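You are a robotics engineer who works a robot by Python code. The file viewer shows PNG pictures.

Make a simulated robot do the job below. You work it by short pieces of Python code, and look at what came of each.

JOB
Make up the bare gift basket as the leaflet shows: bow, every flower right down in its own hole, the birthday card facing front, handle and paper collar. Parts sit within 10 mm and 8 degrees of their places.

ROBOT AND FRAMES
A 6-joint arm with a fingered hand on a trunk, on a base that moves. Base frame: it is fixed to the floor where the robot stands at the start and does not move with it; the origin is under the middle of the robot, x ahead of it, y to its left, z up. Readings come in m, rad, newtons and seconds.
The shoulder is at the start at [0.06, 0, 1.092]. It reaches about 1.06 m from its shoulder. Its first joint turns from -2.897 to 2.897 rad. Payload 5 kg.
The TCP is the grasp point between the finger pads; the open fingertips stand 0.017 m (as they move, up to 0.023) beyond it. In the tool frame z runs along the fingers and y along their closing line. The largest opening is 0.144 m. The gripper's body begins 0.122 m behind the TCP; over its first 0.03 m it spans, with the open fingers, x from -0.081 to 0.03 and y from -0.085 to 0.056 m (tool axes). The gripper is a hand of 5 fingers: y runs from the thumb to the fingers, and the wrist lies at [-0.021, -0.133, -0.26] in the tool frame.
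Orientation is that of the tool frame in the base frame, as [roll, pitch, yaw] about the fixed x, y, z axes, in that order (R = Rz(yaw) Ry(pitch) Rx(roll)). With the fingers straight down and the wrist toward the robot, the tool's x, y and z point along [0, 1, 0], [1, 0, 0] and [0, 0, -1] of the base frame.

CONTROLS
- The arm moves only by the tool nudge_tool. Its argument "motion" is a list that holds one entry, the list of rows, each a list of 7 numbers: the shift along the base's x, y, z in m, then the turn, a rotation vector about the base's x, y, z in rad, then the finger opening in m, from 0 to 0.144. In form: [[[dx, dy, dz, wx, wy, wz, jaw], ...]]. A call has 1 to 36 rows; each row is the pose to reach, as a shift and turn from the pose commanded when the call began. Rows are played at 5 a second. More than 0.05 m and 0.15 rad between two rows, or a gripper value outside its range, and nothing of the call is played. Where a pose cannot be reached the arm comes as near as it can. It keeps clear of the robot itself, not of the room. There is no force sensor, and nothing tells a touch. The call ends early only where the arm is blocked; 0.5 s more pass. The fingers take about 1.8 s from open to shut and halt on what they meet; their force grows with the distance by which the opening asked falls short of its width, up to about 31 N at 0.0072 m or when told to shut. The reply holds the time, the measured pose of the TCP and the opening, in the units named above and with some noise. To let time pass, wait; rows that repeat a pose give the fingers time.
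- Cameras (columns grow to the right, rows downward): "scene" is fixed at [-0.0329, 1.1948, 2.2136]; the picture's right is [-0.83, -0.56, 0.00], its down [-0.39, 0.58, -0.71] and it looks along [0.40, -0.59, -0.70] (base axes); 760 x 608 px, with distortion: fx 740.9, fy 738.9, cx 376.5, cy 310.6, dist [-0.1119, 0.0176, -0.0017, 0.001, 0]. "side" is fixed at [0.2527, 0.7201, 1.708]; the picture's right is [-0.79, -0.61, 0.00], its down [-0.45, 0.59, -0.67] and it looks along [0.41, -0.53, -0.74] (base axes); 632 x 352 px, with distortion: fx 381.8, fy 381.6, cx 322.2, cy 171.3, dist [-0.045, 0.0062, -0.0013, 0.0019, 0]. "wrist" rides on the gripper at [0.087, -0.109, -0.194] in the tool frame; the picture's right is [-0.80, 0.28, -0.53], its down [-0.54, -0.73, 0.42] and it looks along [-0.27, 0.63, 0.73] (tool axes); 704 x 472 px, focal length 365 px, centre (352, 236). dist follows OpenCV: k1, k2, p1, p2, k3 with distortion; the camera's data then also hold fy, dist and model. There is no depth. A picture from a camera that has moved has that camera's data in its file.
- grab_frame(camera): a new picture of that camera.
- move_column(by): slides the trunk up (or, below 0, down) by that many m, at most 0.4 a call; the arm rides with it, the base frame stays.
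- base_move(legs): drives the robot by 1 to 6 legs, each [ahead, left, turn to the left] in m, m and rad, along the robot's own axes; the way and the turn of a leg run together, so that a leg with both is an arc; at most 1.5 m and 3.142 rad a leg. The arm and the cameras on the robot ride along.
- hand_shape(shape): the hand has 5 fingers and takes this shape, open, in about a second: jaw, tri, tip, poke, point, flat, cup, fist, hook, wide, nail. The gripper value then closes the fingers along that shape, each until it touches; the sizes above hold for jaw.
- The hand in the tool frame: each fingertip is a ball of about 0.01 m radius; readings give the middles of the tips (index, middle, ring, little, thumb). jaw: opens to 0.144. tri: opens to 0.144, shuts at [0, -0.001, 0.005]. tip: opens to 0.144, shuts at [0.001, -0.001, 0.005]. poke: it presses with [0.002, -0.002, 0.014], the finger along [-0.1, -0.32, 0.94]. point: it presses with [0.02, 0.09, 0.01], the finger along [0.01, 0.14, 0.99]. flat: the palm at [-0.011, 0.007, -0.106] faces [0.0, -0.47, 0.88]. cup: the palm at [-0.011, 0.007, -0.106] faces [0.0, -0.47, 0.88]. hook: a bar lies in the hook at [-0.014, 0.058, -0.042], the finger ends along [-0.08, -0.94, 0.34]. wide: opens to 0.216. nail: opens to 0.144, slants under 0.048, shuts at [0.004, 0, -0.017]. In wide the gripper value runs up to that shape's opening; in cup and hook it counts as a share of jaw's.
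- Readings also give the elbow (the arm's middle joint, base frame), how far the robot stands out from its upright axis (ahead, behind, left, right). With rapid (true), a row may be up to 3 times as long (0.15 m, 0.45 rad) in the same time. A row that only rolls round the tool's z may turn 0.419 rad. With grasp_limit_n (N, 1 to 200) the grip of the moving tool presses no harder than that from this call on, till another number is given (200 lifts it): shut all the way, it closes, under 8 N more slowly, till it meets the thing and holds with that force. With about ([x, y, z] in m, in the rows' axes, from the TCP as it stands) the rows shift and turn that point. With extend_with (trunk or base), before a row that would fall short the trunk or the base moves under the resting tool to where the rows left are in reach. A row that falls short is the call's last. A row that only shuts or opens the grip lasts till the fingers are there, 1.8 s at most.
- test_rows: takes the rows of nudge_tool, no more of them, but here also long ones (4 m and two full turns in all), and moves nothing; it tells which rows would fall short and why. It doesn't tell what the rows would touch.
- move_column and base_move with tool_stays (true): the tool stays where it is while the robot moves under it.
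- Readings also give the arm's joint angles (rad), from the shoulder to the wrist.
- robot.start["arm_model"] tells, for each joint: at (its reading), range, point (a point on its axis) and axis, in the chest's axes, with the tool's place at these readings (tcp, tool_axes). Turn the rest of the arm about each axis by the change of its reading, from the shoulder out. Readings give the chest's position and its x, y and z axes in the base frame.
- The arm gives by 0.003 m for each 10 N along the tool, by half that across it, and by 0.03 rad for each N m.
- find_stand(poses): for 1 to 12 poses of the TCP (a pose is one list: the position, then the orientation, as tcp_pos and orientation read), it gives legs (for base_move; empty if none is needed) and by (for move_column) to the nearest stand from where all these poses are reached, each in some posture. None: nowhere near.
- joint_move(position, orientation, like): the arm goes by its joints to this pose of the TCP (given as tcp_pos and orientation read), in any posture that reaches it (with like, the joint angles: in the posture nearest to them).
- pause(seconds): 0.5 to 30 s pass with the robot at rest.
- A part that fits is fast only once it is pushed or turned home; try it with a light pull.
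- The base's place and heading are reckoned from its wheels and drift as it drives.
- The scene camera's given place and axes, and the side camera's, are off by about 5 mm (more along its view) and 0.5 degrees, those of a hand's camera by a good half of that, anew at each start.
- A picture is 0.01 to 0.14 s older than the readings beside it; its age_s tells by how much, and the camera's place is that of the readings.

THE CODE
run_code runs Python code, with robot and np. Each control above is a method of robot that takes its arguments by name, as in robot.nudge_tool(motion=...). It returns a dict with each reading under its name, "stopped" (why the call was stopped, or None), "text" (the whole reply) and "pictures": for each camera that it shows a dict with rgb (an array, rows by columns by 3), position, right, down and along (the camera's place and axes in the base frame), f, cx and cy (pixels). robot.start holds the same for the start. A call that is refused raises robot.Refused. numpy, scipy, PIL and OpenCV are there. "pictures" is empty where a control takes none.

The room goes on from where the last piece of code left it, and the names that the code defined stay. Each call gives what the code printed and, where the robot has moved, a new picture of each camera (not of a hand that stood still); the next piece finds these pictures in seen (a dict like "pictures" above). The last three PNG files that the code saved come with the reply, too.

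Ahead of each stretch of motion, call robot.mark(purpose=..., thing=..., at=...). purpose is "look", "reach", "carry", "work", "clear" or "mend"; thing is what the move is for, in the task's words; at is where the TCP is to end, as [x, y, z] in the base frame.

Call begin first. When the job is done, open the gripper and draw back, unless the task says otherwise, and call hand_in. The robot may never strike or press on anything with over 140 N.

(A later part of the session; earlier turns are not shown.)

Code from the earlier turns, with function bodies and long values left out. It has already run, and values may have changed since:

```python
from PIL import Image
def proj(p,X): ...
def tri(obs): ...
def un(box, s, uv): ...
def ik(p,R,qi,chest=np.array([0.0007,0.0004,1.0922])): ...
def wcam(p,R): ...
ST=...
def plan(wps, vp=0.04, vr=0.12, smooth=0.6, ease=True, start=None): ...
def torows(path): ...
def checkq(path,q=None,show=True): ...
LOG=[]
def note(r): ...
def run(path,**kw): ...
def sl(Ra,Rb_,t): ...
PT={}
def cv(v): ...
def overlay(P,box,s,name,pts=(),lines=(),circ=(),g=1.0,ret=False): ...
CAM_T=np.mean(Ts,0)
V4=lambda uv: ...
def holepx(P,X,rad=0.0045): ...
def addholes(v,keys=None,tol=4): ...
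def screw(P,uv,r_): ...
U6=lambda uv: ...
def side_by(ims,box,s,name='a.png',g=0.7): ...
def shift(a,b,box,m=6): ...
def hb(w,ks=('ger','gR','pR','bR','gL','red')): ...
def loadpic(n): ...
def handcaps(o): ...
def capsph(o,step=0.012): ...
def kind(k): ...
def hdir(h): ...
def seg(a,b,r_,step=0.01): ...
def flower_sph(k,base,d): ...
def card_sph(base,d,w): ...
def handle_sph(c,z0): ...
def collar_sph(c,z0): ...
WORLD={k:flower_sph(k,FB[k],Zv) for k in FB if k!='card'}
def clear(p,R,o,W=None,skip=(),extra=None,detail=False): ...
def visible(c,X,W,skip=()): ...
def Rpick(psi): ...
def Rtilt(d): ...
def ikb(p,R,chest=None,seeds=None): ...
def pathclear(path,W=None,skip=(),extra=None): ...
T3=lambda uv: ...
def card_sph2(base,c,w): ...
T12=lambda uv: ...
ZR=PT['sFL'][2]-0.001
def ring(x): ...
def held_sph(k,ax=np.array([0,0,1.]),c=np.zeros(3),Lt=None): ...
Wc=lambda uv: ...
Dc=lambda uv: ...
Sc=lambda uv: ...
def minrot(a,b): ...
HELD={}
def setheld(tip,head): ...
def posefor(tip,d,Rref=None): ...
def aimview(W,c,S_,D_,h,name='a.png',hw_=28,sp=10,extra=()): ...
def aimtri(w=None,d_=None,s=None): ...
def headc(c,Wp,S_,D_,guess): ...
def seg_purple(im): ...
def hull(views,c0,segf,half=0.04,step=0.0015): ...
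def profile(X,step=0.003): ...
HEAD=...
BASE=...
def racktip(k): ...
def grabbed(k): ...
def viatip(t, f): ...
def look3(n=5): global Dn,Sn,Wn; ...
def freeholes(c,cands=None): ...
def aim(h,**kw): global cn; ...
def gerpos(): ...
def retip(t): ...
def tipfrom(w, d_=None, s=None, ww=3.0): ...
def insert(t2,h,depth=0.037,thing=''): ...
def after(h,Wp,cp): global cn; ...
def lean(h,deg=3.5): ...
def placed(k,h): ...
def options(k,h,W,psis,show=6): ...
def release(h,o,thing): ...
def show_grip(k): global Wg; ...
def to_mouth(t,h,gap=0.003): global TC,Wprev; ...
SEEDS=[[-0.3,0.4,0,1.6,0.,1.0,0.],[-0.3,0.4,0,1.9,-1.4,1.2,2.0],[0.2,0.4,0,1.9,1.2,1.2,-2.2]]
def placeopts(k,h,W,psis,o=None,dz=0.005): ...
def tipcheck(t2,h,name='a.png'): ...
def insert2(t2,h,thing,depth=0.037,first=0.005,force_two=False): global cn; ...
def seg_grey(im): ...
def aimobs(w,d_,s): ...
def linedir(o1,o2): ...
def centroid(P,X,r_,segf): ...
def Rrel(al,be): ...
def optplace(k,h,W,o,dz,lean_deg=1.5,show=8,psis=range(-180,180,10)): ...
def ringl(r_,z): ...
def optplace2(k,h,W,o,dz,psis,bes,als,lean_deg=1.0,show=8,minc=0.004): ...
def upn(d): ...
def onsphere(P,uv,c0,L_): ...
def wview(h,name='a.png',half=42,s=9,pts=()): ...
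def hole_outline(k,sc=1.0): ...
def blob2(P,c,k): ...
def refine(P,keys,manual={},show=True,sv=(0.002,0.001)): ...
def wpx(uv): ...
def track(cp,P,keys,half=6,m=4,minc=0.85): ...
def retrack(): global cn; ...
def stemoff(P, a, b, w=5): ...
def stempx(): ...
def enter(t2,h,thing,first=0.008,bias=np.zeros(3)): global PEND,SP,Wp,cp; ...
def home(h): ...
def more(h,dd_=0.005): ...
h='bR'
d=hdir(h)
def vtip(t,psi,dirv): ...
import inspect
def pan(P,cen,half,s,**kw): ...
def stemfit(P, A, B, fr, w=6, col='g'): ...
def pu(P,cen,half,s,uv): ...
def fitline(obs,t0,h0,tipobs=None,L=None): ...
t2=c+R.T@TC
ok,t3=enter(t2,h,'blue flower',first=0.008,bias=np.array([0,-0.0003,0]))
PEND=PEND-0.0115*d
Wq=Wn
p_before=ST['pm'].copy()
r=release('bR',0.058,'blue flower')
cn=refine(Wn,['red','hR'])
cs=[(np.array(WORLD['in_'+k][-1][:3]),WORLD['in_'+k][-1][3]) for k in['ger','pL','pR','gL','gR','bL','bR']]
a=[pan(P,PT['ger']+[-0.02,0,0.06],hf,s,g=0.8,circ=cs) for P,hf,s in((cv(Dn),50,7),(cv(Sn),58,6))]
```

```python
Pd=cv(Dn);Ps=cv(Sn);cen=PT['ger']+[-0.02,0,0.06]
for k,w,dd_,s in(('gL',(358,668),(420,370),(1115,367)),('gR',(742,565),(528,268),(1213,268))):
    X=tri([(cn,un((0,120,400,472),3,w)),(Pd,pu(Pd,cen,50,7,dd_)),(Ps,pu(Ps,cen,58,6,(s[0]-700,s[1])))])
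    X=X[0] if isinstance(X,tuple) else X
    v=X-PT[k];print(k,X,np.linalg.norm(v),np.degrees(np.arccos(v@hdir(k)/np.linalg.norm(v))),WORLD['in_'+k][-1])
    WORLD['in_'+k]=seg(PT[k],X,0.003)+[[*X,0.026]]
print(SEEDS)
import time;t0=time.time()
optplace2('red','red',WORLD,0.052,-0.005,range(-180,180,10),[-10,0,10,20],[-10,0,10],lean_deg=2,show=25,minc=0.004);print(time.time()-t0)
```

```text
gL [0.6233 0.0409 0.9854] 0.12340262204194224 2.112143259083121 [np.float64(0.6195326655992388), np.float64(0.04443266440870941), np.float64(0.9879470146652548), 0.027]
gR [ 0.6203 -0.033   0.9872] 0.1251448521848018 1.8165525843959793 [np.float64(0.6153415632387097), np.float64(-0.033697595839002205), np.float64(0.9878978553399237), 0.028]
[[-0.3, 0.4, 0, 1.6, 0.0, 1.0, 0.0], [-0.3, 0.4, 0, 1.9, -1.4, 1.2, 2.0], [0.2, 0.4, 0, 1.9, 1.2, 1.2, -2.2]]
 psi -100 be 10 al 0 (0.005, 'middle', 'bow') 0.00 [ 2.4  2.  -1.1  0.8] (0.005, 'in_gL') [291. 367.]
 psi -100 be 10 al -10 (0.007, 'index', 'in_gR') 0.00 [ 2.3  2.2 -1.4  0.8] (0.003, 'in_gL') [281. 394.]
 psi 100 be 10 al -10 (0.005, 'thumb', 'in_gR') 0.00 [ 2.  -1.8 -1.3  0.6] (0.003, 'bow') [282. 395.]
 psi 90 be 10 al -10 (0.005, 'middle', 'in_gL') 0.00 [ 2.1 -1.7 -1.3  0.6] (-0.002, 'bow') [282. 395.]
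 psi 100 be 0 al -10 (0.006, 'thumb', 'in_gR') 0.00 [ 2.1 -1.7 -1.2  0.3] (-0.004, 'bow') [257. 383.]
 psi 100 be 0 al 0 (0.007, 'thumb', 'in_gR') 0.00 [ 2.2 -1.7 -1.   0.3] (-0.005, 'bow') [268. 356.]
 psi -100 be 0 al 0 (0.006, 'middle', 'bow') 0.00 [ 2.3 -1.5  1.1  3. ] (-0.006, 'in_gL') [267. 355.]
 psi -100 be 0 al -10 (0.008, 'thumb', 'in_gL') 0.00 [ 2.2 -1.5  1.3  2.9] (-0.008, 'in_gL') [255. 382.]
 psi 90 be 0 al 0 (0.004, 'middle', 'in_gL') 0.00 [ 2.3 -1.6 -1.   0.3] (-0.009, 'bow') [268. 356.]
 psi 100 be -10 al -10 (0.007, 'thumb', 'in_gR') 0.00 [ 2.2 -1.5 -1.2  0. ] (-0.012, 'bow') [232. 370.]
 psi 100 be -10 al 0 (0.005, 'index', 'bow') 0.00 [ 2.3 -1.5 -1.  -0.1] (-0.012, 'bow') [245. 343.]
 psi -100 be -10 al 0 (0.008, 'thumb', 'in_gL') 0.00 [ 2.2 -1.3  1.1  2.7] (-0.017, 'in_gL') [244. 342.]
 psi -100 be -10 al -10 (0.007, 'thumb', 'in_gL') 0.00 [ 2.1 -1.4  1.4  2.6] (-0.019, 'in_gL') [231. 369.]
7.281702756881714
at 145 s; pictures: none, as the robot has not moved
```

```python
print([(j['range']) for j in robot.start['arm_model']['joints']] if 'joints' in robot.start['arm_model'] else robot.start['arm_model'])
k='red';L_=0.107;d=lean('red',2);res=[]
for psi in list(range(85,121,5))+list(range(-120,-84,5)):
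  for be in (0,5,10,15,20):
    for al in (-15,-10,-5,0,5):
        Rq=Rtilt(d)@Rpick(psi)@Rrel(al,be);c=PT[k]+d*L_+(d-hdir(k))*0.017;pq=c-Rq[:,2]*(-0.005)
        pq=c+0.005*d
        b=clear(pq,Rq,0.054,WORLD,skip=(k,))
        if b[0]<0.005:continue
        v=visible(pq+d*0.05+Rq@CAM_T,PT[k],WORLD,skip=(k,));u=proj(wcam(pq+d*0.05,Rq),PT[k])[0]
        res.append((min(b[0],0.012)+min(v[0],0.006),psi,be,al,b,v,u,pq,Rq))
res.sort(key=lambda a:-a[0])
for s,psi,be,al,b,v,u,pq,Rq in res[:24]:
    q,e=ik(pq,Rq,[0.2,0.3,0,2.2,1.4,1.2,-2.5] if psi>0 else [-0.3,0.3,0,2.3,-1.4,1.2,2.7],ST['chest'])
    print(psi,be,al,b,v,np.round(u),'%.3f'%e,np.round(q,2))
```

```text
{'at': [0.86603, -0.19722, 0.0, 1.8874, 0.20246, 1.25611, -1.39033], 'range': [[-2.86234, 2.86234], [-1.46608, 2.05949], [0.0, 0.0], [0.03491, 2.56563], [-2.86234, 2.86234], [-2.86234, 2.86234], [-3.00197, 3.00197]], 'point': [[0.0598, 0.0002, -0.1714], [0.0597, 0.0002, 0.0003], [0.0462, 0.0161, 0.1043], [0.0396, 0.0238, 0.3548], [0.127, -0.079, 0.3781], [0.3065, -0.29, 0.3449], [0.3487, -0.29, 0.289]], 'axis': [[0.0003, -0.0002, -1.0], [0.7617, 0.6479, 0.0001], [0.0, 0.0, 0.0], [0.7617, 0.6479, 0.0001], [0.6433, -0.7563, -0.1187], [0.9813, 0.1555, 0.1135], [0.6021, -0.0001, -0.7984]], 'slides': [False, False, False, False, False, False, False], 'tcp': [0.4399, -0.2688, 0.0848], 'tool_axes': [[-0.0001, 1.0, -0.0002], [1.0, 0.0001, 0.0004], [0.0004, -0.0002, -1.0]]}
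-95 20 -15 (0.009, 'index', 'in_gR') (0.01, 'rim') [296. 427.] 0.063 [-0.59  0.38  0.    2.16 -1.79  1.66  3.  ]
-100 10 0 (0.008, 'thumb', 'in_gL') (0.007, 'in_gL') [285. 372.] 0.041 [-0.44  0.11  0.    2.3  -1.53  1.16  3.  ]
-100 10 5 (0.008, 'index', 'in_gR') (0.009, 'in_gL') [291. 358.] 0.045 [-0.39  0.04  0.    2.35 -1.49  1.02  3.  ]
-100 15 -15 (0.008, 'thumb', 'in_gL') (0.01, 'in_gL') [282. 421.] 0.041 [-0.56  0.36  0.    2.14 -1.67  1.59  3.  ]
-100 15 0 (0.008, 'thumb', 'in_gL') (0.012, 'in_gL') [298. 378.] 0.064 [-0.45  0.11  0.    2.29 -1.55  1.2   3.  ]
-100 15 5 (0.008, 'index', 'in_gR') (0.012, 'rim') [304. 364.] 0.068 [-0.4   0.03  0.    2.34 -1.5   1.05  3.  ]
-100 20 5 (0.008, 'index', 'in_gR') (0.011, 'bow') [317. 369.] 0.090 [-0.41  0.02  0.    2.34 -1.51  1.09  3.  ]
-95 10 -15 (0.008, 'index', 'in_gR') (0.009, 'in_gL') [268. 415.] 0.022 [-0.55  0.34  0.    2.2  -1.71  1.54  3.  ]
-95 15 -15 (0.008, 'index', 'in_gR') (0.012, 'rim') [282. 421.] 0.043 [-0.57  0.36  0.    2.18 -1.74  1.59  3.  ]
90 20 -15 (0.008, 'middle', 'in_gL') (0.005, 'bow') [297. 427.] 0.020 [ 0.33  0.33  0.    1.9   0.5   1.43 -3.  ]
95 20 -15 (0.007, 'thumb', 'in_gR') (0.008, 'bow') [297. 428.] 0.018 [ 0.3   0.33  0.    1.87  0.43  1.44 -3.  ]
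-100 10 -15 (0.008, 'thumb', 'in_gL') (0.005, 'in_gL') [268. 415.] 0.021 [-0.54  0.34  0.    2.16 -1.63  1.53  3.  ]
-100 10 -5 (0.008, 'thumb', 'in_gL') (0.005, 'in_gL') [279. 386.] 0.036 [-0.48  0.19  0.    2.26 -1.56  1.29  3.  ]
-100 15 -10 (0.007, 'thumb', 'in_gL') (0.01, 'in_gL') [287. 406.] 0.050 [-0.53  0.28  0.    2.19 -1.63  1.47  3.  ]
-100 15 -5 (0.007, 'thumb', 'in_gL') (0.01, 'in_gL') [293. 392.] 0.058 [-0.5   0.19  0.    2.24 -1.59  1.34  3.  ]
-100 20 -15 (0.007, 'thumb', 'in_gL') (0.011, 'rim') [296. 427.] 0.061 [-0.57  0.39  0.    2.12 -1.72  1.65  3.  ]
-100 20 -10 (0.007, 'thumb', 'in_gL') (0.011, 'rim') [301. 412.] 0.071 [-0.55  0.3   0.    2.17 -1.67  1.53  3.  ]
-100 20 -5 (0.007, 'thumb', 'in_gL') (0.011, 'rim') [307. 397.] 0.079 [-0.52  0.2   0.    2.23 -1.62  1.4   3.  ]
-100 20 0 (0.007, 'thumb', 'in_gL') (0.011, 'rim') [312. 383.] 0.086 [-0.47  0.11  0.    2.28 -1.57  1.25  3.  ]
-95 10 -10 (0.007, 'index', 'in_gR') (0.008, 'in_gL') [274. 400.] 0.030 [-0.53  0.26  0.    2.24 -1.67  1.42  3.  ]
-95 15 -10 (0.007, 'index', 'in_gR') (0.012, 'rim') [287. 406.] 0.051 [-0.54  0.27  0.    2.23 -1.7   1.47  3.  ]
-95 20 -10 (0.007, 'index', 'in_gR') (0.01, 'bow') [301. 412.] 0.072 [-0.56  0.29  0.    2.22 -1.74  1.53  3.  ]
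95 15 -10 (0.009, 'thumb', 'in_gR') (0.004, 'bow') [289. 407.] 0.018 [ 0.29  0.24  0.    1.98  0.54  1.28 -3.  ]
90 20 -10 (0.007, 'middle', 'in_gL') (0.005, 'bow') [303. 412.] 0.002 [ 0.33  0.28  0.    1.96  0.55  1.35 -3.  ]
at 145 s; pictures: none, as the robot has not moved
```

```python
def placepose(psi,be,al,dz=0.005):
    d=lean('red',2);Rq=Rtilt(d)@Rpick(psi)@Rrel(al,be);c=PT['red']+d*0.107+(d-hdir('red'))*0.017;return c+dz*d,Rq,d
for psi,be,al in[(95,15,-10),(95,10,-10),(95,15,-5),(100,10,-5),(95,20,-5),(-100,10,0),(-100,10,-5),(-95,10,-10)]:
    pq,Rq,d=placepose(psi,be,al);print(psi,be,al,clear(pq,Rq,0.054,skip=('red',)),visible(pq+d*0.05+Rq@CAM_T,PT['red'],WORLD,skip=('red',)))
    for dzz in(0.08,0,-0.1,-0.2,-0.3):
        ch=ST['chest']+[0,0,dzz];o=[]
        for sd in ([0.2,0.3,0,2.2,0.8,1.2,-2.5],[0.3,0.3,0,2.1,-1.8,-1.2,0.6]) if psi>0 else ([-0.3,0.3,0,2.3,-1.4,1.2,2.7],[-0.4,0.2,0,2.3,2.0,-1.1,0.8]):
            q,e=ik(pq,Rq,sd,ch);q2,e2=ik(pq+0.07*d,Rq,q,ch);o.append('%.3f '%max(e,e2)+str(np.round(q[[0,1,3,4,5,6]],2)))
        print('   ',dzz,*o)
```

```text
95 15 -10 (0.009, 'thumb', 'in_gR') (0.004, 'bow')
    0.08 0.037 [ 0.26  0.38  1.99  0.61  1.13 -3.  ] 0.000 [ 0.32  0.4   2.04 -1.8  -1.18  0.55]
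    0 0.018 [ 0.29  0.24  1.98  0.54  1.28 -3.  ] 0.000 [ 0.32  0.25  2.   -1.84 -1.31  0.76]
    -0.1 0.000 [ 0.32  0.12  1.89  0.43  1.49 -2.98] 0.000 [ 0.32  0.12  1.89 -1.85 -1.49  1.03]
    -0.2 0.000 [ 0.32  0.06  1.72  0.3   1.7  -2.88] 0.000 [ 0.32  0.06  1.72 -1.81 -1.7   1.3 ]
    -0.3 0.000 [ 0.32  0.06  1.47  0.18  1.93 -2.81] 0.000 [ 0.32  0.06  1.47 -1.71 -1.93  1.58]
95 10 -10 (0.009, 'middle', 'in_gL') (0.0, 'bow')
    0.08 0.057 [ 0.24  0.34  2.02  0.66  1.07 -3.  ] 0.000 [ 0.34  0.38  2.1  -1.71 -1.16  0.39]
    0 0.035 [ 0.28  0.2   2.03  0.59  1.2  -3.  ] 0.000 [ 0.34  0.22  2.07 -1.77 -1.27  0.62]
    -0.1 0.011 [ 0.32  0.08  1.95  0.5   1.42 -3.  ] 0.000 [ 0.34  0.08  1.96 -1.8  -1.44  0.9 ]
    -0.2 0.000 [ 0.34  0.01  1.79  0.38  1.63 -2.95] 0.000 [ 0.34  0.01  1.79 -1.78 -1.63  1.17]
    -0.3 0.000 [ 0.34  0.01  1.56  0.26  1.85 -2.86] 0.000 [ 0.34  0.01  1.56 -1.71 -1.85  1.45]
95 15 -5 (0.008, 'ring', 'in_gL') (0.003, 'bow')
    0.08 0.023 [ 0.25  0.33  2.05  0.67  1.03 -3.  ] 0.000 [ 0.29  0.34  2.09 -1.83 -1.06  0.55]
    0 0.001 [ 0.29  0.2   2.04  0.59  1.18 -3.  ] 0.000 [ 0.29  0.2   2.04 -1.9  -1.18  0.78]
    -0.1 0.000 [ 0.29  0.07  1.93  0.43  1.38 -2.87] 0.000 [ 0.29  0.07  1.93 -1.93 -1.38  1.05]
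    -0.2 0.000 [ 0.29  0.01  1.75  0.29  1.59 -2.77] 0.000 [ 0.29  0.01  1.75 -1.91 -1.59  1.32]
    -0.3 0.000 [ 0.29  0.02  1.5   0.16  1.83 -2.71] 0.000 [ 0.29  0.02  1.5  -1.83 -1.83  1.59]
100 10 -5 (0.007, 'thumb', 'in_gR') (0.002, 'bow')
    0.08 0.039 [ 0.21  0.3   2.07  0.65  0.96 -3.  ] 0.000 [ 0.28  0.32  2.13 -1.82 -1.02  0.4 ]
    0 0.018 [ 0.25  0.16  2.06  0.57  1.12 -3.  ] 0.000 [ 0.28  0.17  2.08 -1.9  -1.15  0.64]
    -0.1 0.000 [ 0.28  0.04  1.97  0.45  1.34 -2.97] 0.000 [ 0.28  0.04  1.97 -1.94 -1.34  0.92]
    -0.2 0.000 [ 0.28 -0.02  1.79  0.3   1.56 -2.87] 0.000 [ 0.28 -0.02  1.79 -1.92 -1.56  1.19]
    -0.3 0.000 [ 0.28 -0.02  1.54  0.17  1.79 -2.81] 0.000 [ 0.28 -0.02  1.54 -1.85 -1.79  1.46]
95 20 -5 (0.004, 'ring', 'in_gL') (0.007, 'bow')
    0.08 0.003 [ 0.27  0.37  2.02  0.62  1.1  -3.  ] 0.000 [ 0.27  0.37  2.02 -1.92 -1.1   0.71]
    0 0.000 [ 0.27  0.24  1.97  0.49  1.24 -2.9 ] 0.000 [ 0.27  0.24  1.97 -1.96 -1.24  0.93]
    -0.1 0.000 [ 0.27  0.12  1.86  0.34  1.44 -2.79] 0.000 [ 0.27  0.12  1.86 -1.97 -1.44  1.19]
    -0.2 0.000 [ 0.27  0.07  1.67  0.21  1.67 -2.71] 0.000 [ 0.27  0.07  1.67 -1.92 -1.67  1.44]
    -0.3 0.000 [ 0.27  0.08  1.41  0.08  1.93 -2.67] 0.000 [ 0.27  0.08  1.41 -1.81 -1.93  1.72]
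-100 10 0 (0.008, 'thumb', 'in_gL') (0.007, 'in_gL')
    0.08 0.078 [-0.42  0.29  2.22 -1.48  1.12  3.  ] 0.000 [-0.46  0.39  2.38  1.89 -1.12  1.05]
    0 0.041 [-0.44  0.11  2.3  -1.53  1.16  3.  ] 0.000 [-0.46  0.16  2.39  2.06 -1.14  0.79]
    -0.1 0.000 [-0.46 -0.07  2.33 -1.56  1.23  2.95] 0.000 [-0.46 -0.07  2.33  2.26 -1.23  0.49]
    -0.2 0.000 [-0.46 -0.21  2.2  -1.48  1.37  2.62] 0.000 [-0.46 -0.21  2.2   2.44 -1.37  0.25]
    -0.3 0.000 [-0.46 -0.27  2.   -1.46  1.53  2.32] 0.000 [-0.46 -0.27  2.    2.58 -1.53  0.08]
-100 10 -5 (0.008, 'thumb', 'in_gL') (0.005, 'in_gL')
    0.08 0.071 [-0.46  0.38  2.17 -1.52  1.26  3.  ] 0.000 [-0.5   0.44  2.32  2.03 -1.22  1.02]
    0 0.036 [-0.48  0.19  2.26 -1.56  1.29  3.  ] 0.000 [-0.5   0.22  2.33  2.16 -1.26  0.81]
    -0.1 0.000 [-0.5  -0.    2.28 -1.59  1.37  2.92] 0.000 [-0.5  -0.    2.28  2.32 -1.37  0.55]
    -0.2 0.000 [-0.5  -0.15  2.16 -1.55  1.5   2.6 ] 0.000 [-0.5  -0.15  2.16  2.47 -1.5   0.33]
    -0.3 0.000 [-0.5  -0.21  1.97 -1.55  1.66  2.31] 0.000 [-0.5  -0.21  1.97  2.58 -1.66  0.17]
-95 10 -10 (0.007, 'index', 'in_gR') (0.008, 'in_gL')
    0.08 0.065 [-0.52  0.46  2.14 -1.63  1.4   3.  ] 0.000 [-0.53  0.51  2.28  2.07 -1.35  1.04]
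    0 0.030 [-0.53  0.26  2.24 -1.67  1.42  3.  ] 0.000 [-0.53  0.29  2.31  2.17 -1.39  0.84]
    -0.1 0.000 [-0.53  0.06  2.27 -1.69  1.48  2.88] 0.000 [-0.53  0.06  2.27  2.3  -1.48  0.6 ]
    -0.2 0.000 [-0.53 -0.1   2.16 -1.67  1.59  2.58] 0.000 [-0.53 -0.1   2.16  2.42 -1.59  0.38]
    -0.3 0.000 [-0.53 -0.18  1.99 -1.68  1.73  2.28] 0.000 [-0.53 -0.18  1.99  2.52 -1.73  0.2 ]
at 145 s; pictures: none, as the robot has not moved
```

```python
ch2=ST['chest']+[0,0,-0.13]
for psi,be,al in[(95,15,-5),(95,16,-4),(92,16,-4),(95,17,-5),(92,18,-6),(90,17,-5),(95,14,-3)]:
    pq,Rq,d=placepose(psi,be,al);q,e=ik(pq,Rq,[0.2,0.3,0,2.2,0.8,1.2,-2.5],ch2);q2,e2=ik(pq+0.07*d,Rq,q,ch2)
    print(psi,be,al,clear(pq,Rq,0.054,skip=('red',)),clear(pq+0.02*d,Rq,0.054,skip=('red',)),visible(pq+d*0.05+Rq@CAM_T,PT['red'],WORLD,skip=('red',)),np.round(q,2),np.round(q2,2))
pg=np.array(HEAD['red'])+[0,0,0.005]
for psi in range(0,101,15):
    Rg=Rpick(psi)@Rrel(-4,16);q,e=ik(pg,Rg,[-0.2,0.3,0,1.9,0.3,1.2,-1.2],ch2);q2,e2=ik(pg+[0,0,0.12],Rg,q,ch2)
    print(psi,min(clear(pg+[0,0,z],Rg,0.066,skip=('red',)) for z in(0,0.03,0.06,0.1)),'%.3f'%max(e,e2),np.round(q,2),np.round(q2,2))
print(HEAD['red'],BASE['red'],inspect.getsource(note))
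```

```text
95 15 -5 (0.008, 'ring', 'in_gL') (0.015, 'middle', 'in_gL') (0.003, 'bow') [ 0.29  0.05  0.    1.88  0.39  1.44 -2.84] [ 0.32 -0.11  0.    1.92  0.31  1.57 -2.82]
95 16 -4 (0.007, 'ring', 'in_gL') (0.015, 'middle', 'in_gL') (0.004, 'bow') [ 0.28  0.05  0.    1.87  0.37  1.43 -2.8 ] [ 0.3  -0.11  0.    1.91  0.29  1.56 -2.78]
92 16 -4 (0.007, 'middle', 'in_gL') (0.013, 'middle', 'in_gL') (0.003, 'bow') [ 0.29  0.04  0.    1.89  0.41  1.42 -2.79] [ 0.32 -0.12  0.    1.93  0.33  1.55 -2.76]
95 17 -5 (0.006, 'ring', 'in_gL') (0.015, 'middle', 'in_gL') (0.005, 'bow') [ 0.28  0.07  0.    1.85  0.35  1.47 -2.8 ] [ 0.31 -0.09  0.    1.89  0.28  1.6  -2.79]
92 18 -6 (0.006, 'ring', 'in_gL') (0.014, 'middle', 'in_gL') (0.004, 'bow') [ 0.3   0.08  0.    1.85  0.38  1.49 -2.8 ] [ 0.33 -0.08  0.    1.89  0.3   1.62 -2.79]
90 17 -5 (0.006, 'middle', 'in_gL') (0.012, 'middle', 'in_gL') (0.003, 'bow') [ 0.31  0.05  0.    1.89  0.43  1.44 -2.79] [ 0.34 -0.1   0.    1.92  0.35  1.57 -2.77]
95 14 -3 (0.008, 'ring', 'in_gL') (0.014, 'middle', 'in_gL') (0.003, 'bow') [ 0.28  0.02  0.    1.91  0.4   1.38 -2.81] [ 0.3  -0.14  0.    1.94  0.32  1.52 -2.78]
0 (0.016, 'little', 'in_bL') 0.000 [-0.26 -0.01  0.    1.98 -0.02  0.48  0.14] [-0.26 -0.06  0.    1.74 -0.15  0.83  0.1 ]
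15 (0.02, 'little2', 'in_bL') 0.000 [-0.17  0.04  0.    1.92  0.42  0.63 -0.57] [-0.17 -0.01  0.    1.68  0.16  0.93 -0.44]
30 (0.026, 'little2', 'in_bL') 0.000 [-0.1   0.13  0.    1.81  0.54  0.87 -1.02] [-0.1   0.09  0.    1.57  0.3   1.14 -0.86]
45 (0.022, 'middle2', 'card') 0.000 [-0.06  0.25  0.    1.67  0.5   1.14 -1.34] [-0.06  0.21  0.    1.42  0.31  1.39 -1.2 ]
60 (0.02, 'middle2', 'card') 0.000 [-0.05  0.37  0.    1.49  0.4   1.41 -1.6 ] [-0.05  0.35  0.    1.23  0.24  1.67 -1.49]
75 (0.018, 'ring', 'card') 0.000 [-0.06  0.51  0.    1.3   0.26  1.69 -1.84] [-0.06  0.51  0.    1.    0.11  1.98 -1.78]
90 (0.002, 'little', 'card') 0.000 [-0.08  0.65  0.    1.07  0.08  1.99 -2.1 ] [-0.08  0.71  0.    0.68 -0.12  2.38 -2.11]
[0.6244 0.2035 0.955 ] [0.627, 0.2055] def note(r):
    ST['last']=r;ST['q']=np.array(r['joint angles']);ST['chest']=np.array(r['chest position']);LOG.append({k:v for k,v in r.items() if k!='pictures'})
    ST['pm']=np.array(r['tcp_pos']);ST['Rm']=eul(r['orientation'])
at 145 s; pictures: none, as the robot has not moved
```

```python
d=hdir('bR');Rg=Rpick(38)@Rrel(-4,15);pg=np.array(HEAD['red'])+[0,0,0.005];p0=ST['p'].copy();R0=ST['R']
wps=[(p0+0.02*d,R0,0.06,0.012),(p0+0.06*d,R0,0.064,0.025),(np.array([0.572,-0.07,1.085]),sl(R0,Rg,0.25),None),(np.array([0.585,0.08,1.125]),sl(R0,Rg,0.7),None),(pg+[0,0,0.165],Rg,None)]
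path=plan(wps);Q=checkq(path);o=pathclear(path);print([a[0] for a in o])
print(robot.test_rows(motion=[torows(path)])['text'][:300])
```

```text
n 16 maxerr 0.0000 maxstep 0.19 min|q5| 0.74 end [-0.08  0.16  0.    1.68  0.45  1.06 -1.14]
min clearance (0.002, 'middle', 'in_bR') row 0 of 16
[0.002, 0.004, 0.012, 0.024, 0.035, 0.049, 0.064, 0.066, 0.062, 0.067, 0.081, 0.1, 0.104, 0.098, 0.072, 0.062]
every row is in reach
fingertips at the last pose, as now bent (base frame): [[0.646, 0.238, 1.126], [0.663, 0.219, 1.119], [0.647, 0.151, 1.193], [0.657, 0.135, 1.198], [0.593, 0.179, 1.118]]
at 145 s; pictures: scene, wrist, side
```

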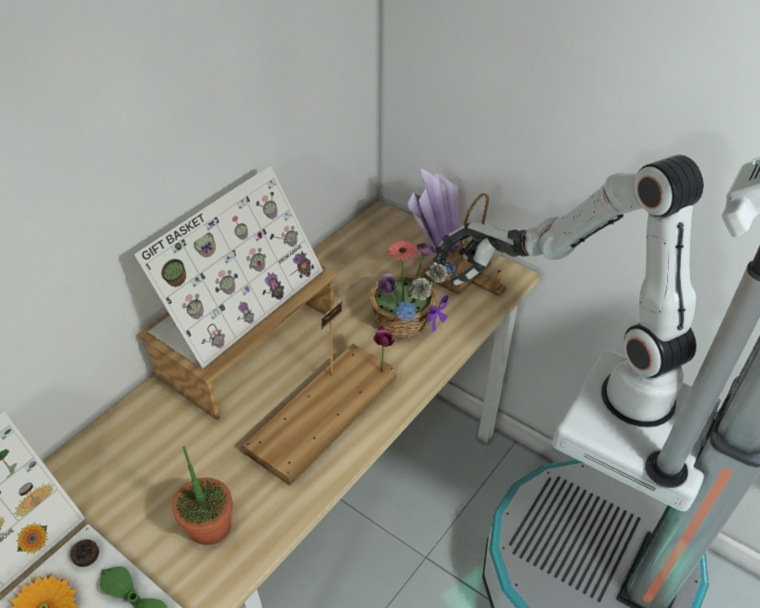

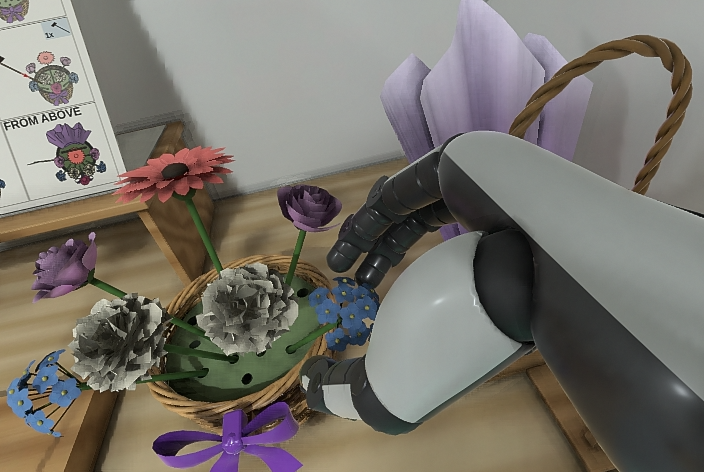

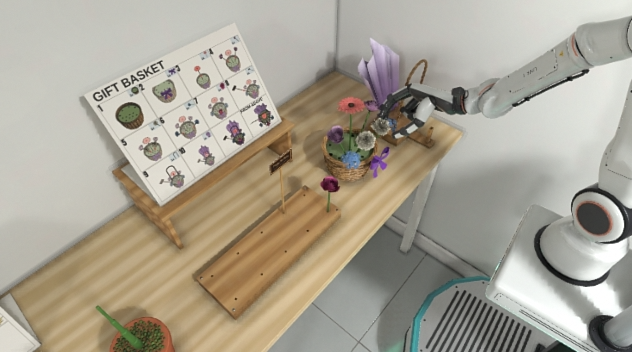

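```python
KEEP={'bR':(Wn,cn)}
robot.mark(purpose='reach',thing='red rose',at=list(map(float,pg)))
r=run(path);look3(5);KEEP['overred']=(Wn,cv(Wn))
overlay(cv(Wn),(0,100,420,472),3,'a.png',pts=[HEAD['red'],[*BASE['red'],ZR],[0.710,0.2853,1.049],[0.722,0.2841,ZR]],g=0.8)
```

```text
t 149.1 stop None tcp [0.6255 0.2031 1.1251] err mm [ 1.1 -0.4  0.1] rot deg [ 0.14 -0.19  0.07] open 0.0614 q [-0.08  0.16  0.    1.68  0.46  1.06 -1.15]
at 149 s; pictures: scene, wrist, side, a.png
```

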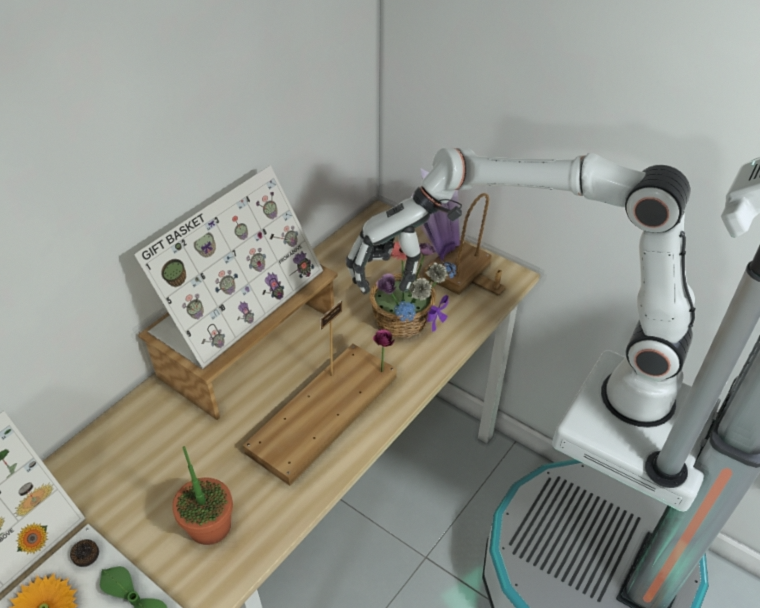

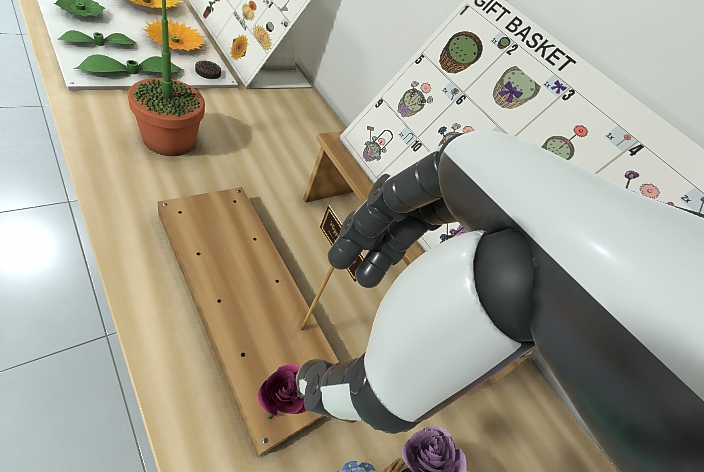

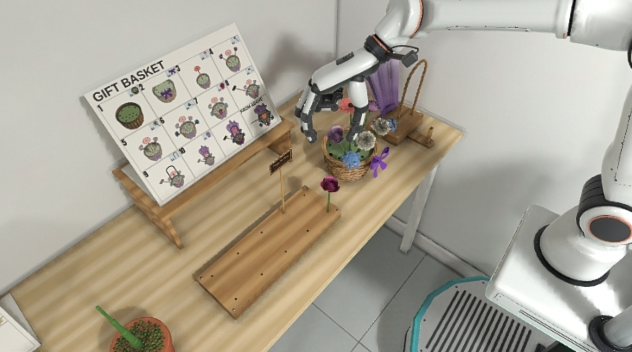

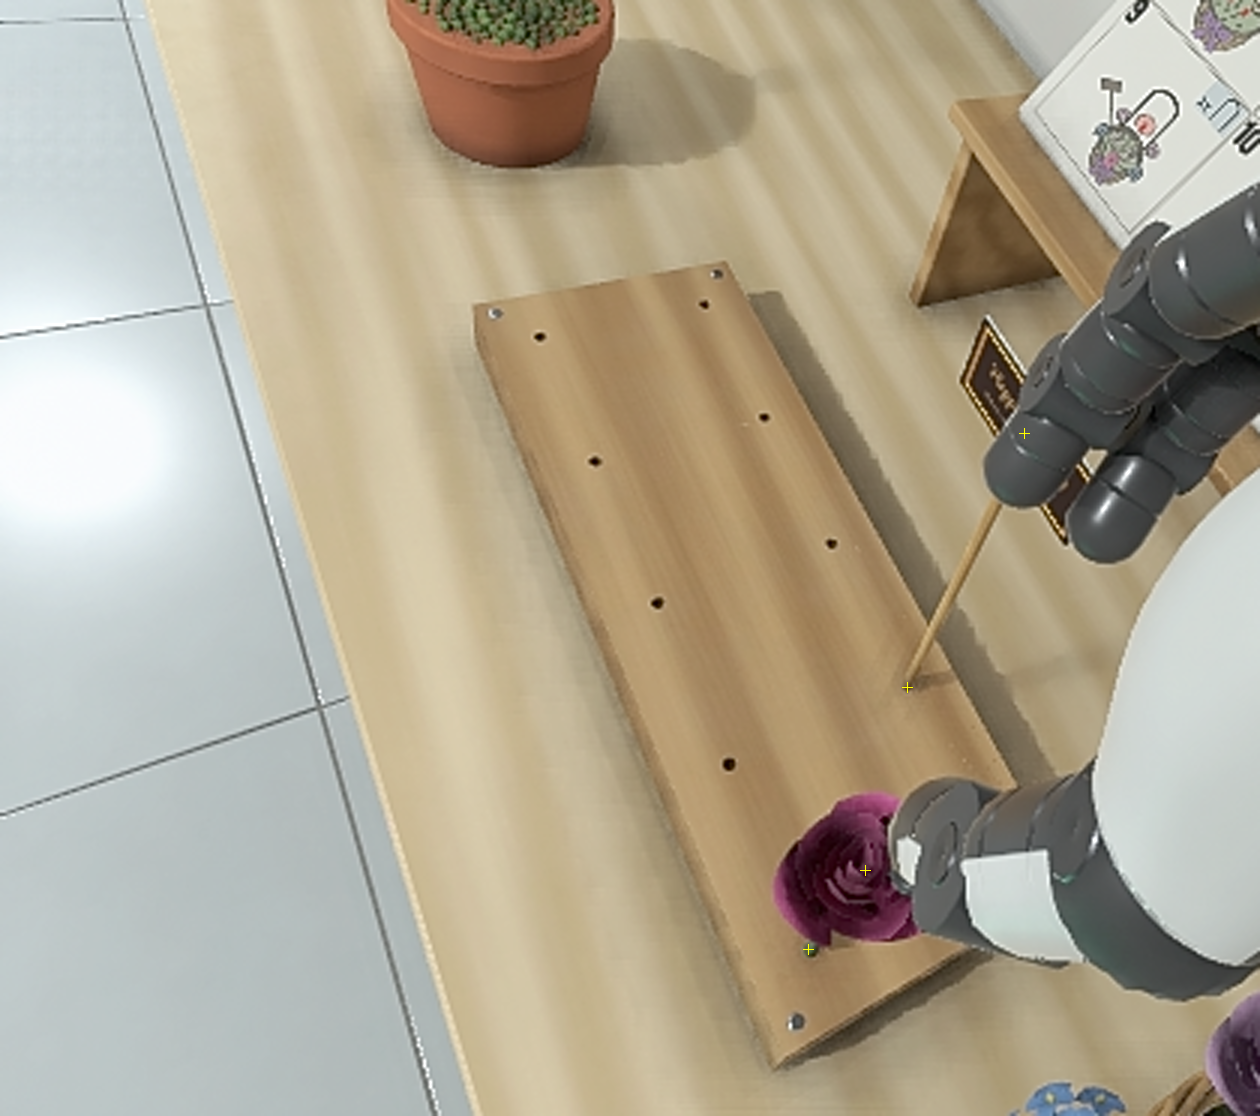

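```python
r=robot.move_column(by=-0.13);note(r);print(r['text'])
ST['p']=ST['p']+np.array([0,0,-0.13]);print('err',(ST['pm']-ST['p'])*1000)
look3(5);KEEP['overred2']=(Wn,cv(Wn));hd=np.array(HEAD['red'])
a=[pan(P,hd,hf,s,g=0.7,pts=[hd,[*BASE['red'],ZR]],circ=[(hd,0.023)]) for P,hf,s in((KEEP['overred'][1],40,7),(cv(Wn),56,5),(cv(Dn),20,14),(cv(Sn),20,14))]
Image.fromarray(np.vstack([np.hstack(a[:2]),np.hstack(a[2:])])).save('a.png')
```

```text
clock: 151.2
tcp_pos: [0.6252, 0.2031, 0.9944]
orientation: [3.068, -0.261, 2.255]
opening: 0.0614
shape: tri
fingertips: [[0.0134, 0.0424, 0.0064], [-0.0138, 0.0418, 0.0058], [-0.0353, -0.0101, -0.0791], [-0.0517, -0.0112, -0.0879], [-0.0005, -0.0431, 0.0052]]
joint angles: [-0.08, 0.161, 0.0, 1.688, 0.461, 1.061, -1.15]
elbow: [0.1569, 0.0095, 1.3067]
trunk travel left (down, up): [-0.371, 0.219]
robot x, y, heading: [0.0036, 0.0019, 0.003]
stands out: [0.717, 0.319, 0.319, 0.319]
chest position: [0.0013, 0.0008, 0.9627]
chest axes: [[1.0, 0.0, -0.001], [0.0, 1.0, -0.0007], [0.001, 0.0007, 1.0]]
err [ 0.8 -0.4 -0.6]
at 151 s; pictures: scene, wrist, side, a.png
```

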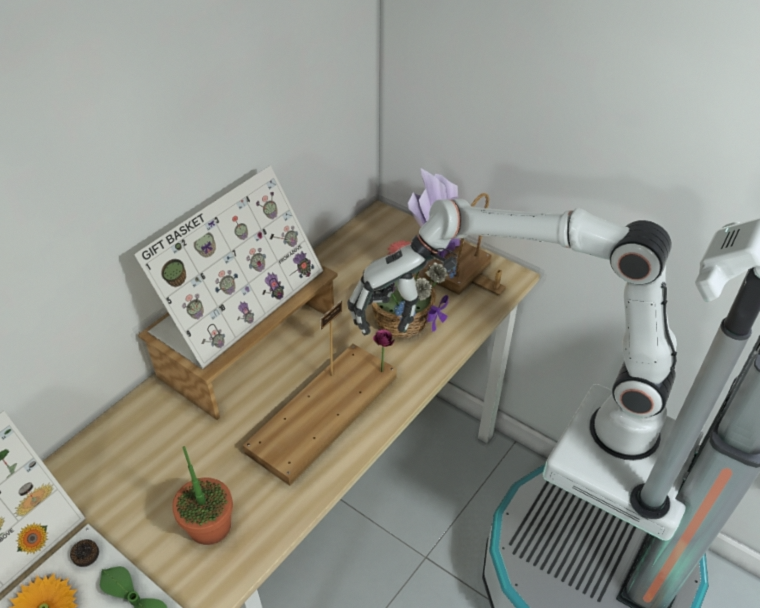

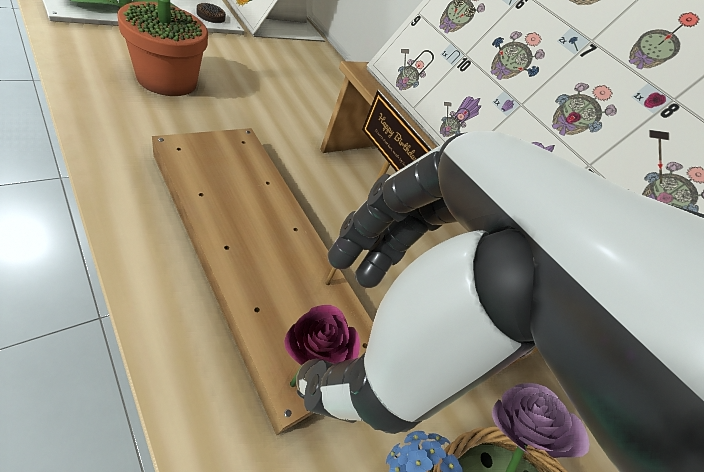

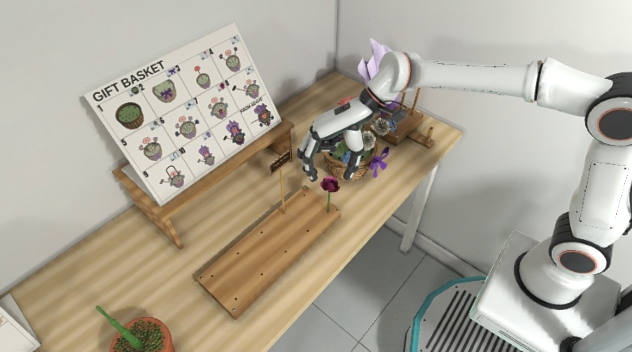

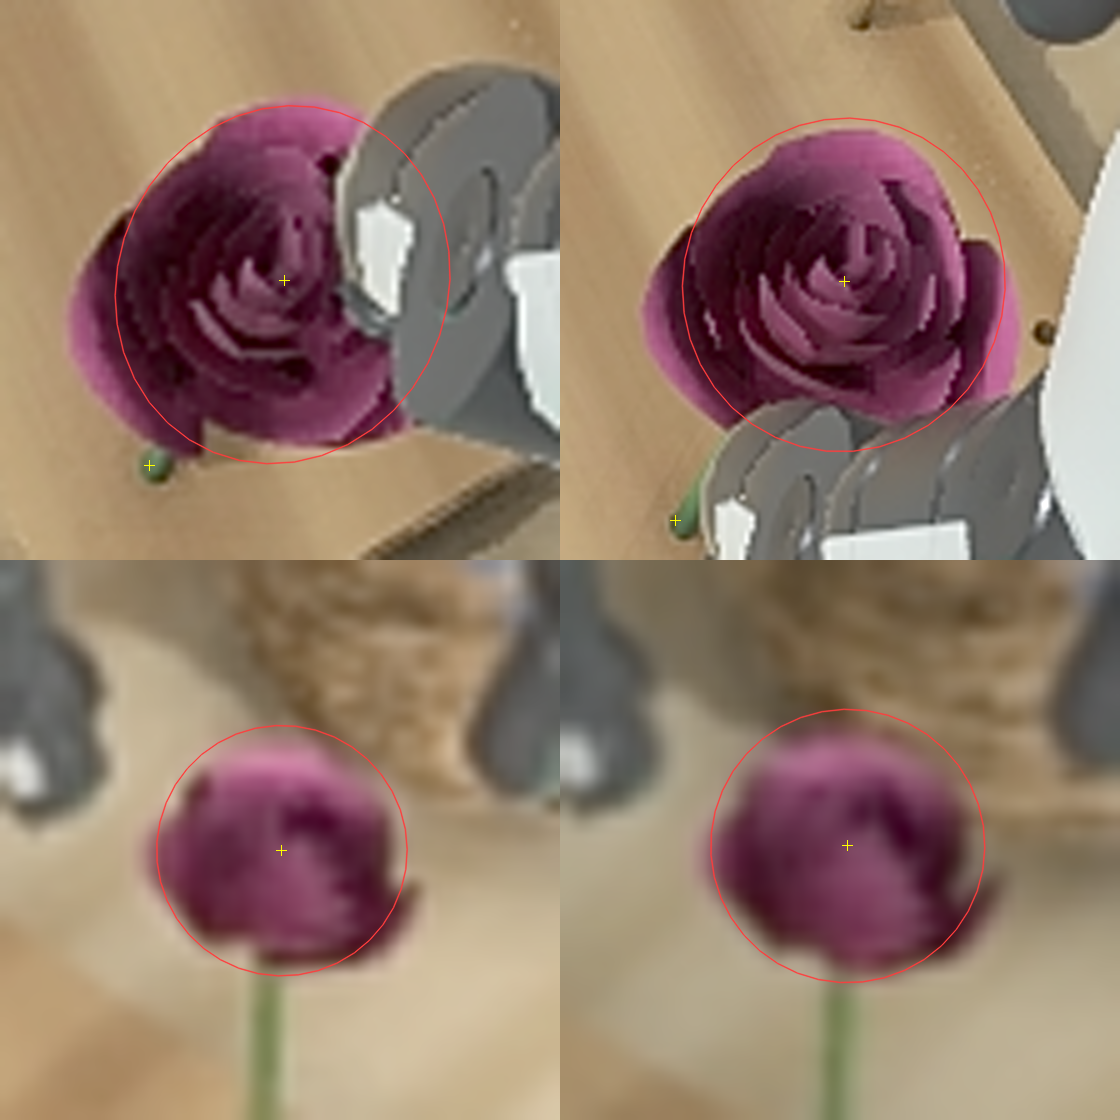

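```python
Pa,Pb,Pd,Ps=KEEP['overred'][1],cv(Wn),cv(Dn),cv(Sn)
core=tri([(Pa,pu(Pa,hd,40,7,(287,243))),(Pb,pu(Pb,hd,56,5,(858-560,252))),(Pd,pu(Pd,hd,20,14,(285,815-560))),(Ps,pu(Ps,hd,20,14,(850-560,805-560)))])
cen_=tri([(Pa,pu(Pa,hd,40,7,(268,283))),(Pb,pu(Pb,hd,56,5,(835-560,292))),(Pd,pu(Pd,hd,20,14,(277,858-560))),(Ps,pu(Ps,hd,20,14,(840-560,852-560)))])
print(core,cen_,hd)
print([l for l in LOG if 0.04<l['opening']<0.047][:1])
```

```text
(array([0.6232, 0.2046, 0.9666]), [array([0.3, 1.3]), array([-0.4, -1.6]), array([-0.1,  0.1]), array([ 0., -0.])]) (array([0.6242, 0.2041, 0.9528]), [array([ 1.4, -0.2]), array([ 0.4, -1.6]), array([0.2, 0.1]), array([0.5, 0.3])]) [0.6244 0.2035 0.955 ]
[{'stopped': None, 'text': "clock: 46.6\ntcp_pos: [0.692, 0.0004, 1.0238]\norientation: [-3.105, -0.055, 2.264]\nopening: 0.0454\nshape: tri\nfingertips: [[0.0126, 0.0324, 0.0044], [-0.013, 0.0282, 0.0034], [-0.036, -0.0058, -0.0935], [-0.0518, -0.0088, -0.1001], [0.0007, -0.0309, 0.0028]]\njoint angles: [0.188, 0.398, 0.0, 1.552, 0.349, 1.072, -1.48]\nelbow: [0.2311, -0.0337, 1.4031]\njoints allow a turn about the tool's z of: [2.967, -1.222]\ntrunk travel left (down, up): [-0.501, 0.089]\nrobot x, y, heading: [0.0036, 0.0019, 0.003]\nstands out: [0.782, 0.319, 0.319, 0.319]\nchest position: [0.0014, 0.0007, 1.0925]\nchest axes: [[1.0, 0.0, -0.0012], [0.0, 1.0, -0.0002], [0.0012, 0.0002, 1.0]]", 'clock': 46.6, 'tcp_pos': [0.692, 0.0004, 1.0238], 'orientation': [-3.105, -0.055, 2.264], 'opening': 0.0454, 'shape': 'tri', 'fingertips': [[0.0126, 0.0324, 0.0044], [-0.013, 0.0282, 0.0034], [-0.036, -0.0058, -0.0935], [-0.0518, -0.0088, -0.1001], [0.0007, -0.0309, 0.0028]], 'joint angles': [0.188, 0.398, 0.0, 1.552, 0.349, 1.072, -1.48], 'elbow': [0.2311, -0.0337, 1.4031], "joints allow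 a turn about the tool's z of": [2.967, -1.222], 'trunk travel left (down, up)': [-0.501, 0.089], 'robot x, y, heading': [0.0036, 0.0019, 0.003], 'stands out': [0.782, 0.319, 0.319, 0.319], 'chest position': [0.0014, 0.0007, 1.0925], 'chest axes': [[1.0, 0.0, -0.0012], [0.0, 1.0, -0.0002], [0.0012, 0.0002, 1.0]]}]
at 151 s; pictures: none, as the robot has not moved
```

```python
HEAD['red']=np.array([0.6238,0.2043,0.9538]);pg=HEAD['red']-0.005*Rg[:,2]-np.array([0.0007,-0.0003,0])
robot.mark(purpose='reach',thing='red rose',at=list(map(float,pg)))
path=plan([(pg,Rg,None,0.015)],smooth=0.4);path.append((pg,Rg,0.012))
r=run(path,grasp_limit_n=8);show_grip('red')
```

```text
t 153.7 stop None tcp [0.6235 0.2023 0.9597] err mm [-0.1 -1.1  1.1] rot deg [ 0.12 -0.07  0.15] open 0.044 q [-0.08  0.18  0.    1.76  0.53  0.99 -1.2 ]
[[0.0117, 0.0323, 0.0047], [-0.0125, 0.0319, 0.006], [-0.0348, -0.0099, -0.0856], [-0.0507, -0.0103, -0.0947], [-0.0004, -0.0335, 0.0041]]
at 154 s; pictures: scene, wrist, side, a.png
```

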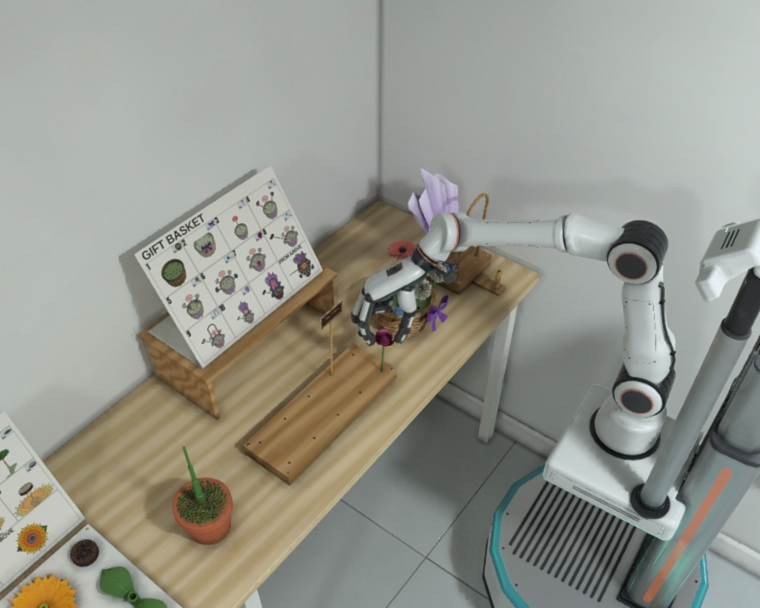

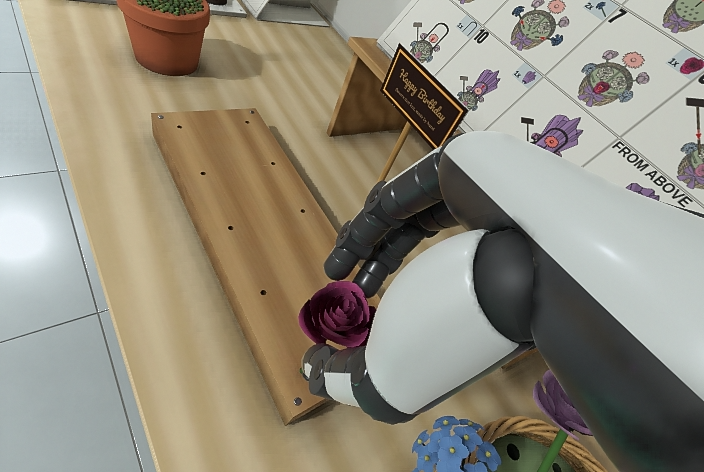

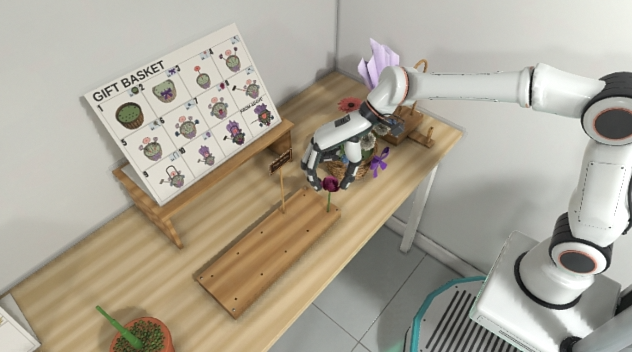

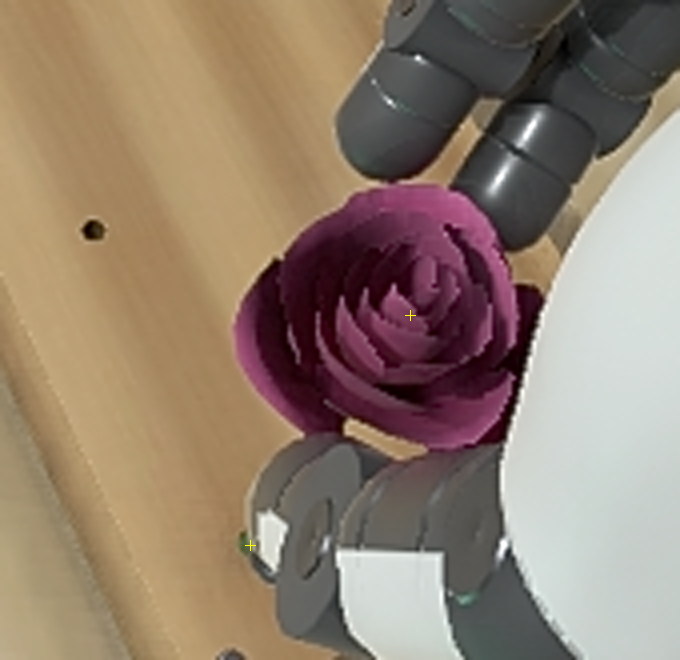

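```python
KEEP['gripred']=(Wg,cv(Wg))
ex=grabbed('red');h='red';d=hdir(h)
def vt(t,psi,dirv,al=-4,be=15):
    dirv=np.array(dirv,float)/np.linalg.norm(dirv);p_,R_=posefor(np.array(t),dirv,Rtilt(dirv)@Rpick(psi)@Rrel(al,be));return (p_,R_,None)
dl=lean(h,1.0);p0=ST['p'].copy();R0=ST['R'];ax=R0@HELD['ax']
wps=[(p0+0.012*ax,R0,None,0.006),(p0+0.045*ax,R0,None,0.02),vt([0.592,0.185,0.90],52,[-0.2,0.02,1]),vt([0.565,0.10,0.935],72,[-0.48,0.03,1]),vt([0.585,0.025,0.94],90,[-0.72,0.04,1]),
     (*vt(PT[h]+0.045*d,96,dl)[:2],None,0.025),(*vt(PT[h]+0.012*d,96,dl)[:2],None,0.015)]
path=plan(wps);Q=checkq(path);o=pathclear(path,extra=ex);print([(a[0],a[1][:5],a[2]) for a in o])
pe,Re=vt(PT[h]-0.046*d,96,dl)[:2];print(clear(pe,Re,0.044),clear(pe,Re,0.056),ik(pe,Re,Q[-1],ST['chest']))
print(robot.test_rows(motion=[torows(path)])['text'][:100])
```

```text
in hand: tip [-0.0407 -0.0062  0.1494] head [-0.0007  0.0004  0.0049] len 0.1502
n 19 maxerr 0.0000 maxstep 0.17 min|q5| 0.99 end [ 0.28 -0.07  0.    1.89  0.28  1.52 -2.75]
min clearance (0.001, 'held', 'bow') row 14 of 19
[(0.032, 'littl', 'in_bL'), (0.034, 'littl', 'in_pL'), (0.036, 'littl', 'in_pL'), (0.042, 'littl', 'in_pL'), (0.052, 'middl', 'card'), (0.067, 'held', 'in_bL'), (0.063, 'held', 'in_bL'), (0.052, 'held', 'in_bL'), (0.04, 'held', 'in_bL'), (0.034, 'held', 'in_bL'), (0.033, 'held', 'in_bL'), (0.026, 'held', 'bow'), (0.014, 'held', 'bow'), (0.009, 'held', 'bow'), (0.001, 'held', 'bow'), (0.005, 'held', 'bow'), (0.005, 'held', 'bow'), (0.005, 'held', 'bow'), (0.005, 'held', 'bow')]
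(0.003, 'ring', 'in_gL') (0.003, 'ring', 'in_gL') (array([ 0.2614,  0.0526,  0.    ,  1.8621,  0.345 ,  1.4106, -2.7636]), np.float64(2.654964326525674e-13))
every row is in reach
fingertips at the last pose, as now bent (base frame): [[0.531, 0.039, 0.992],
at 154 s; pictures: scene, wrist, side
```

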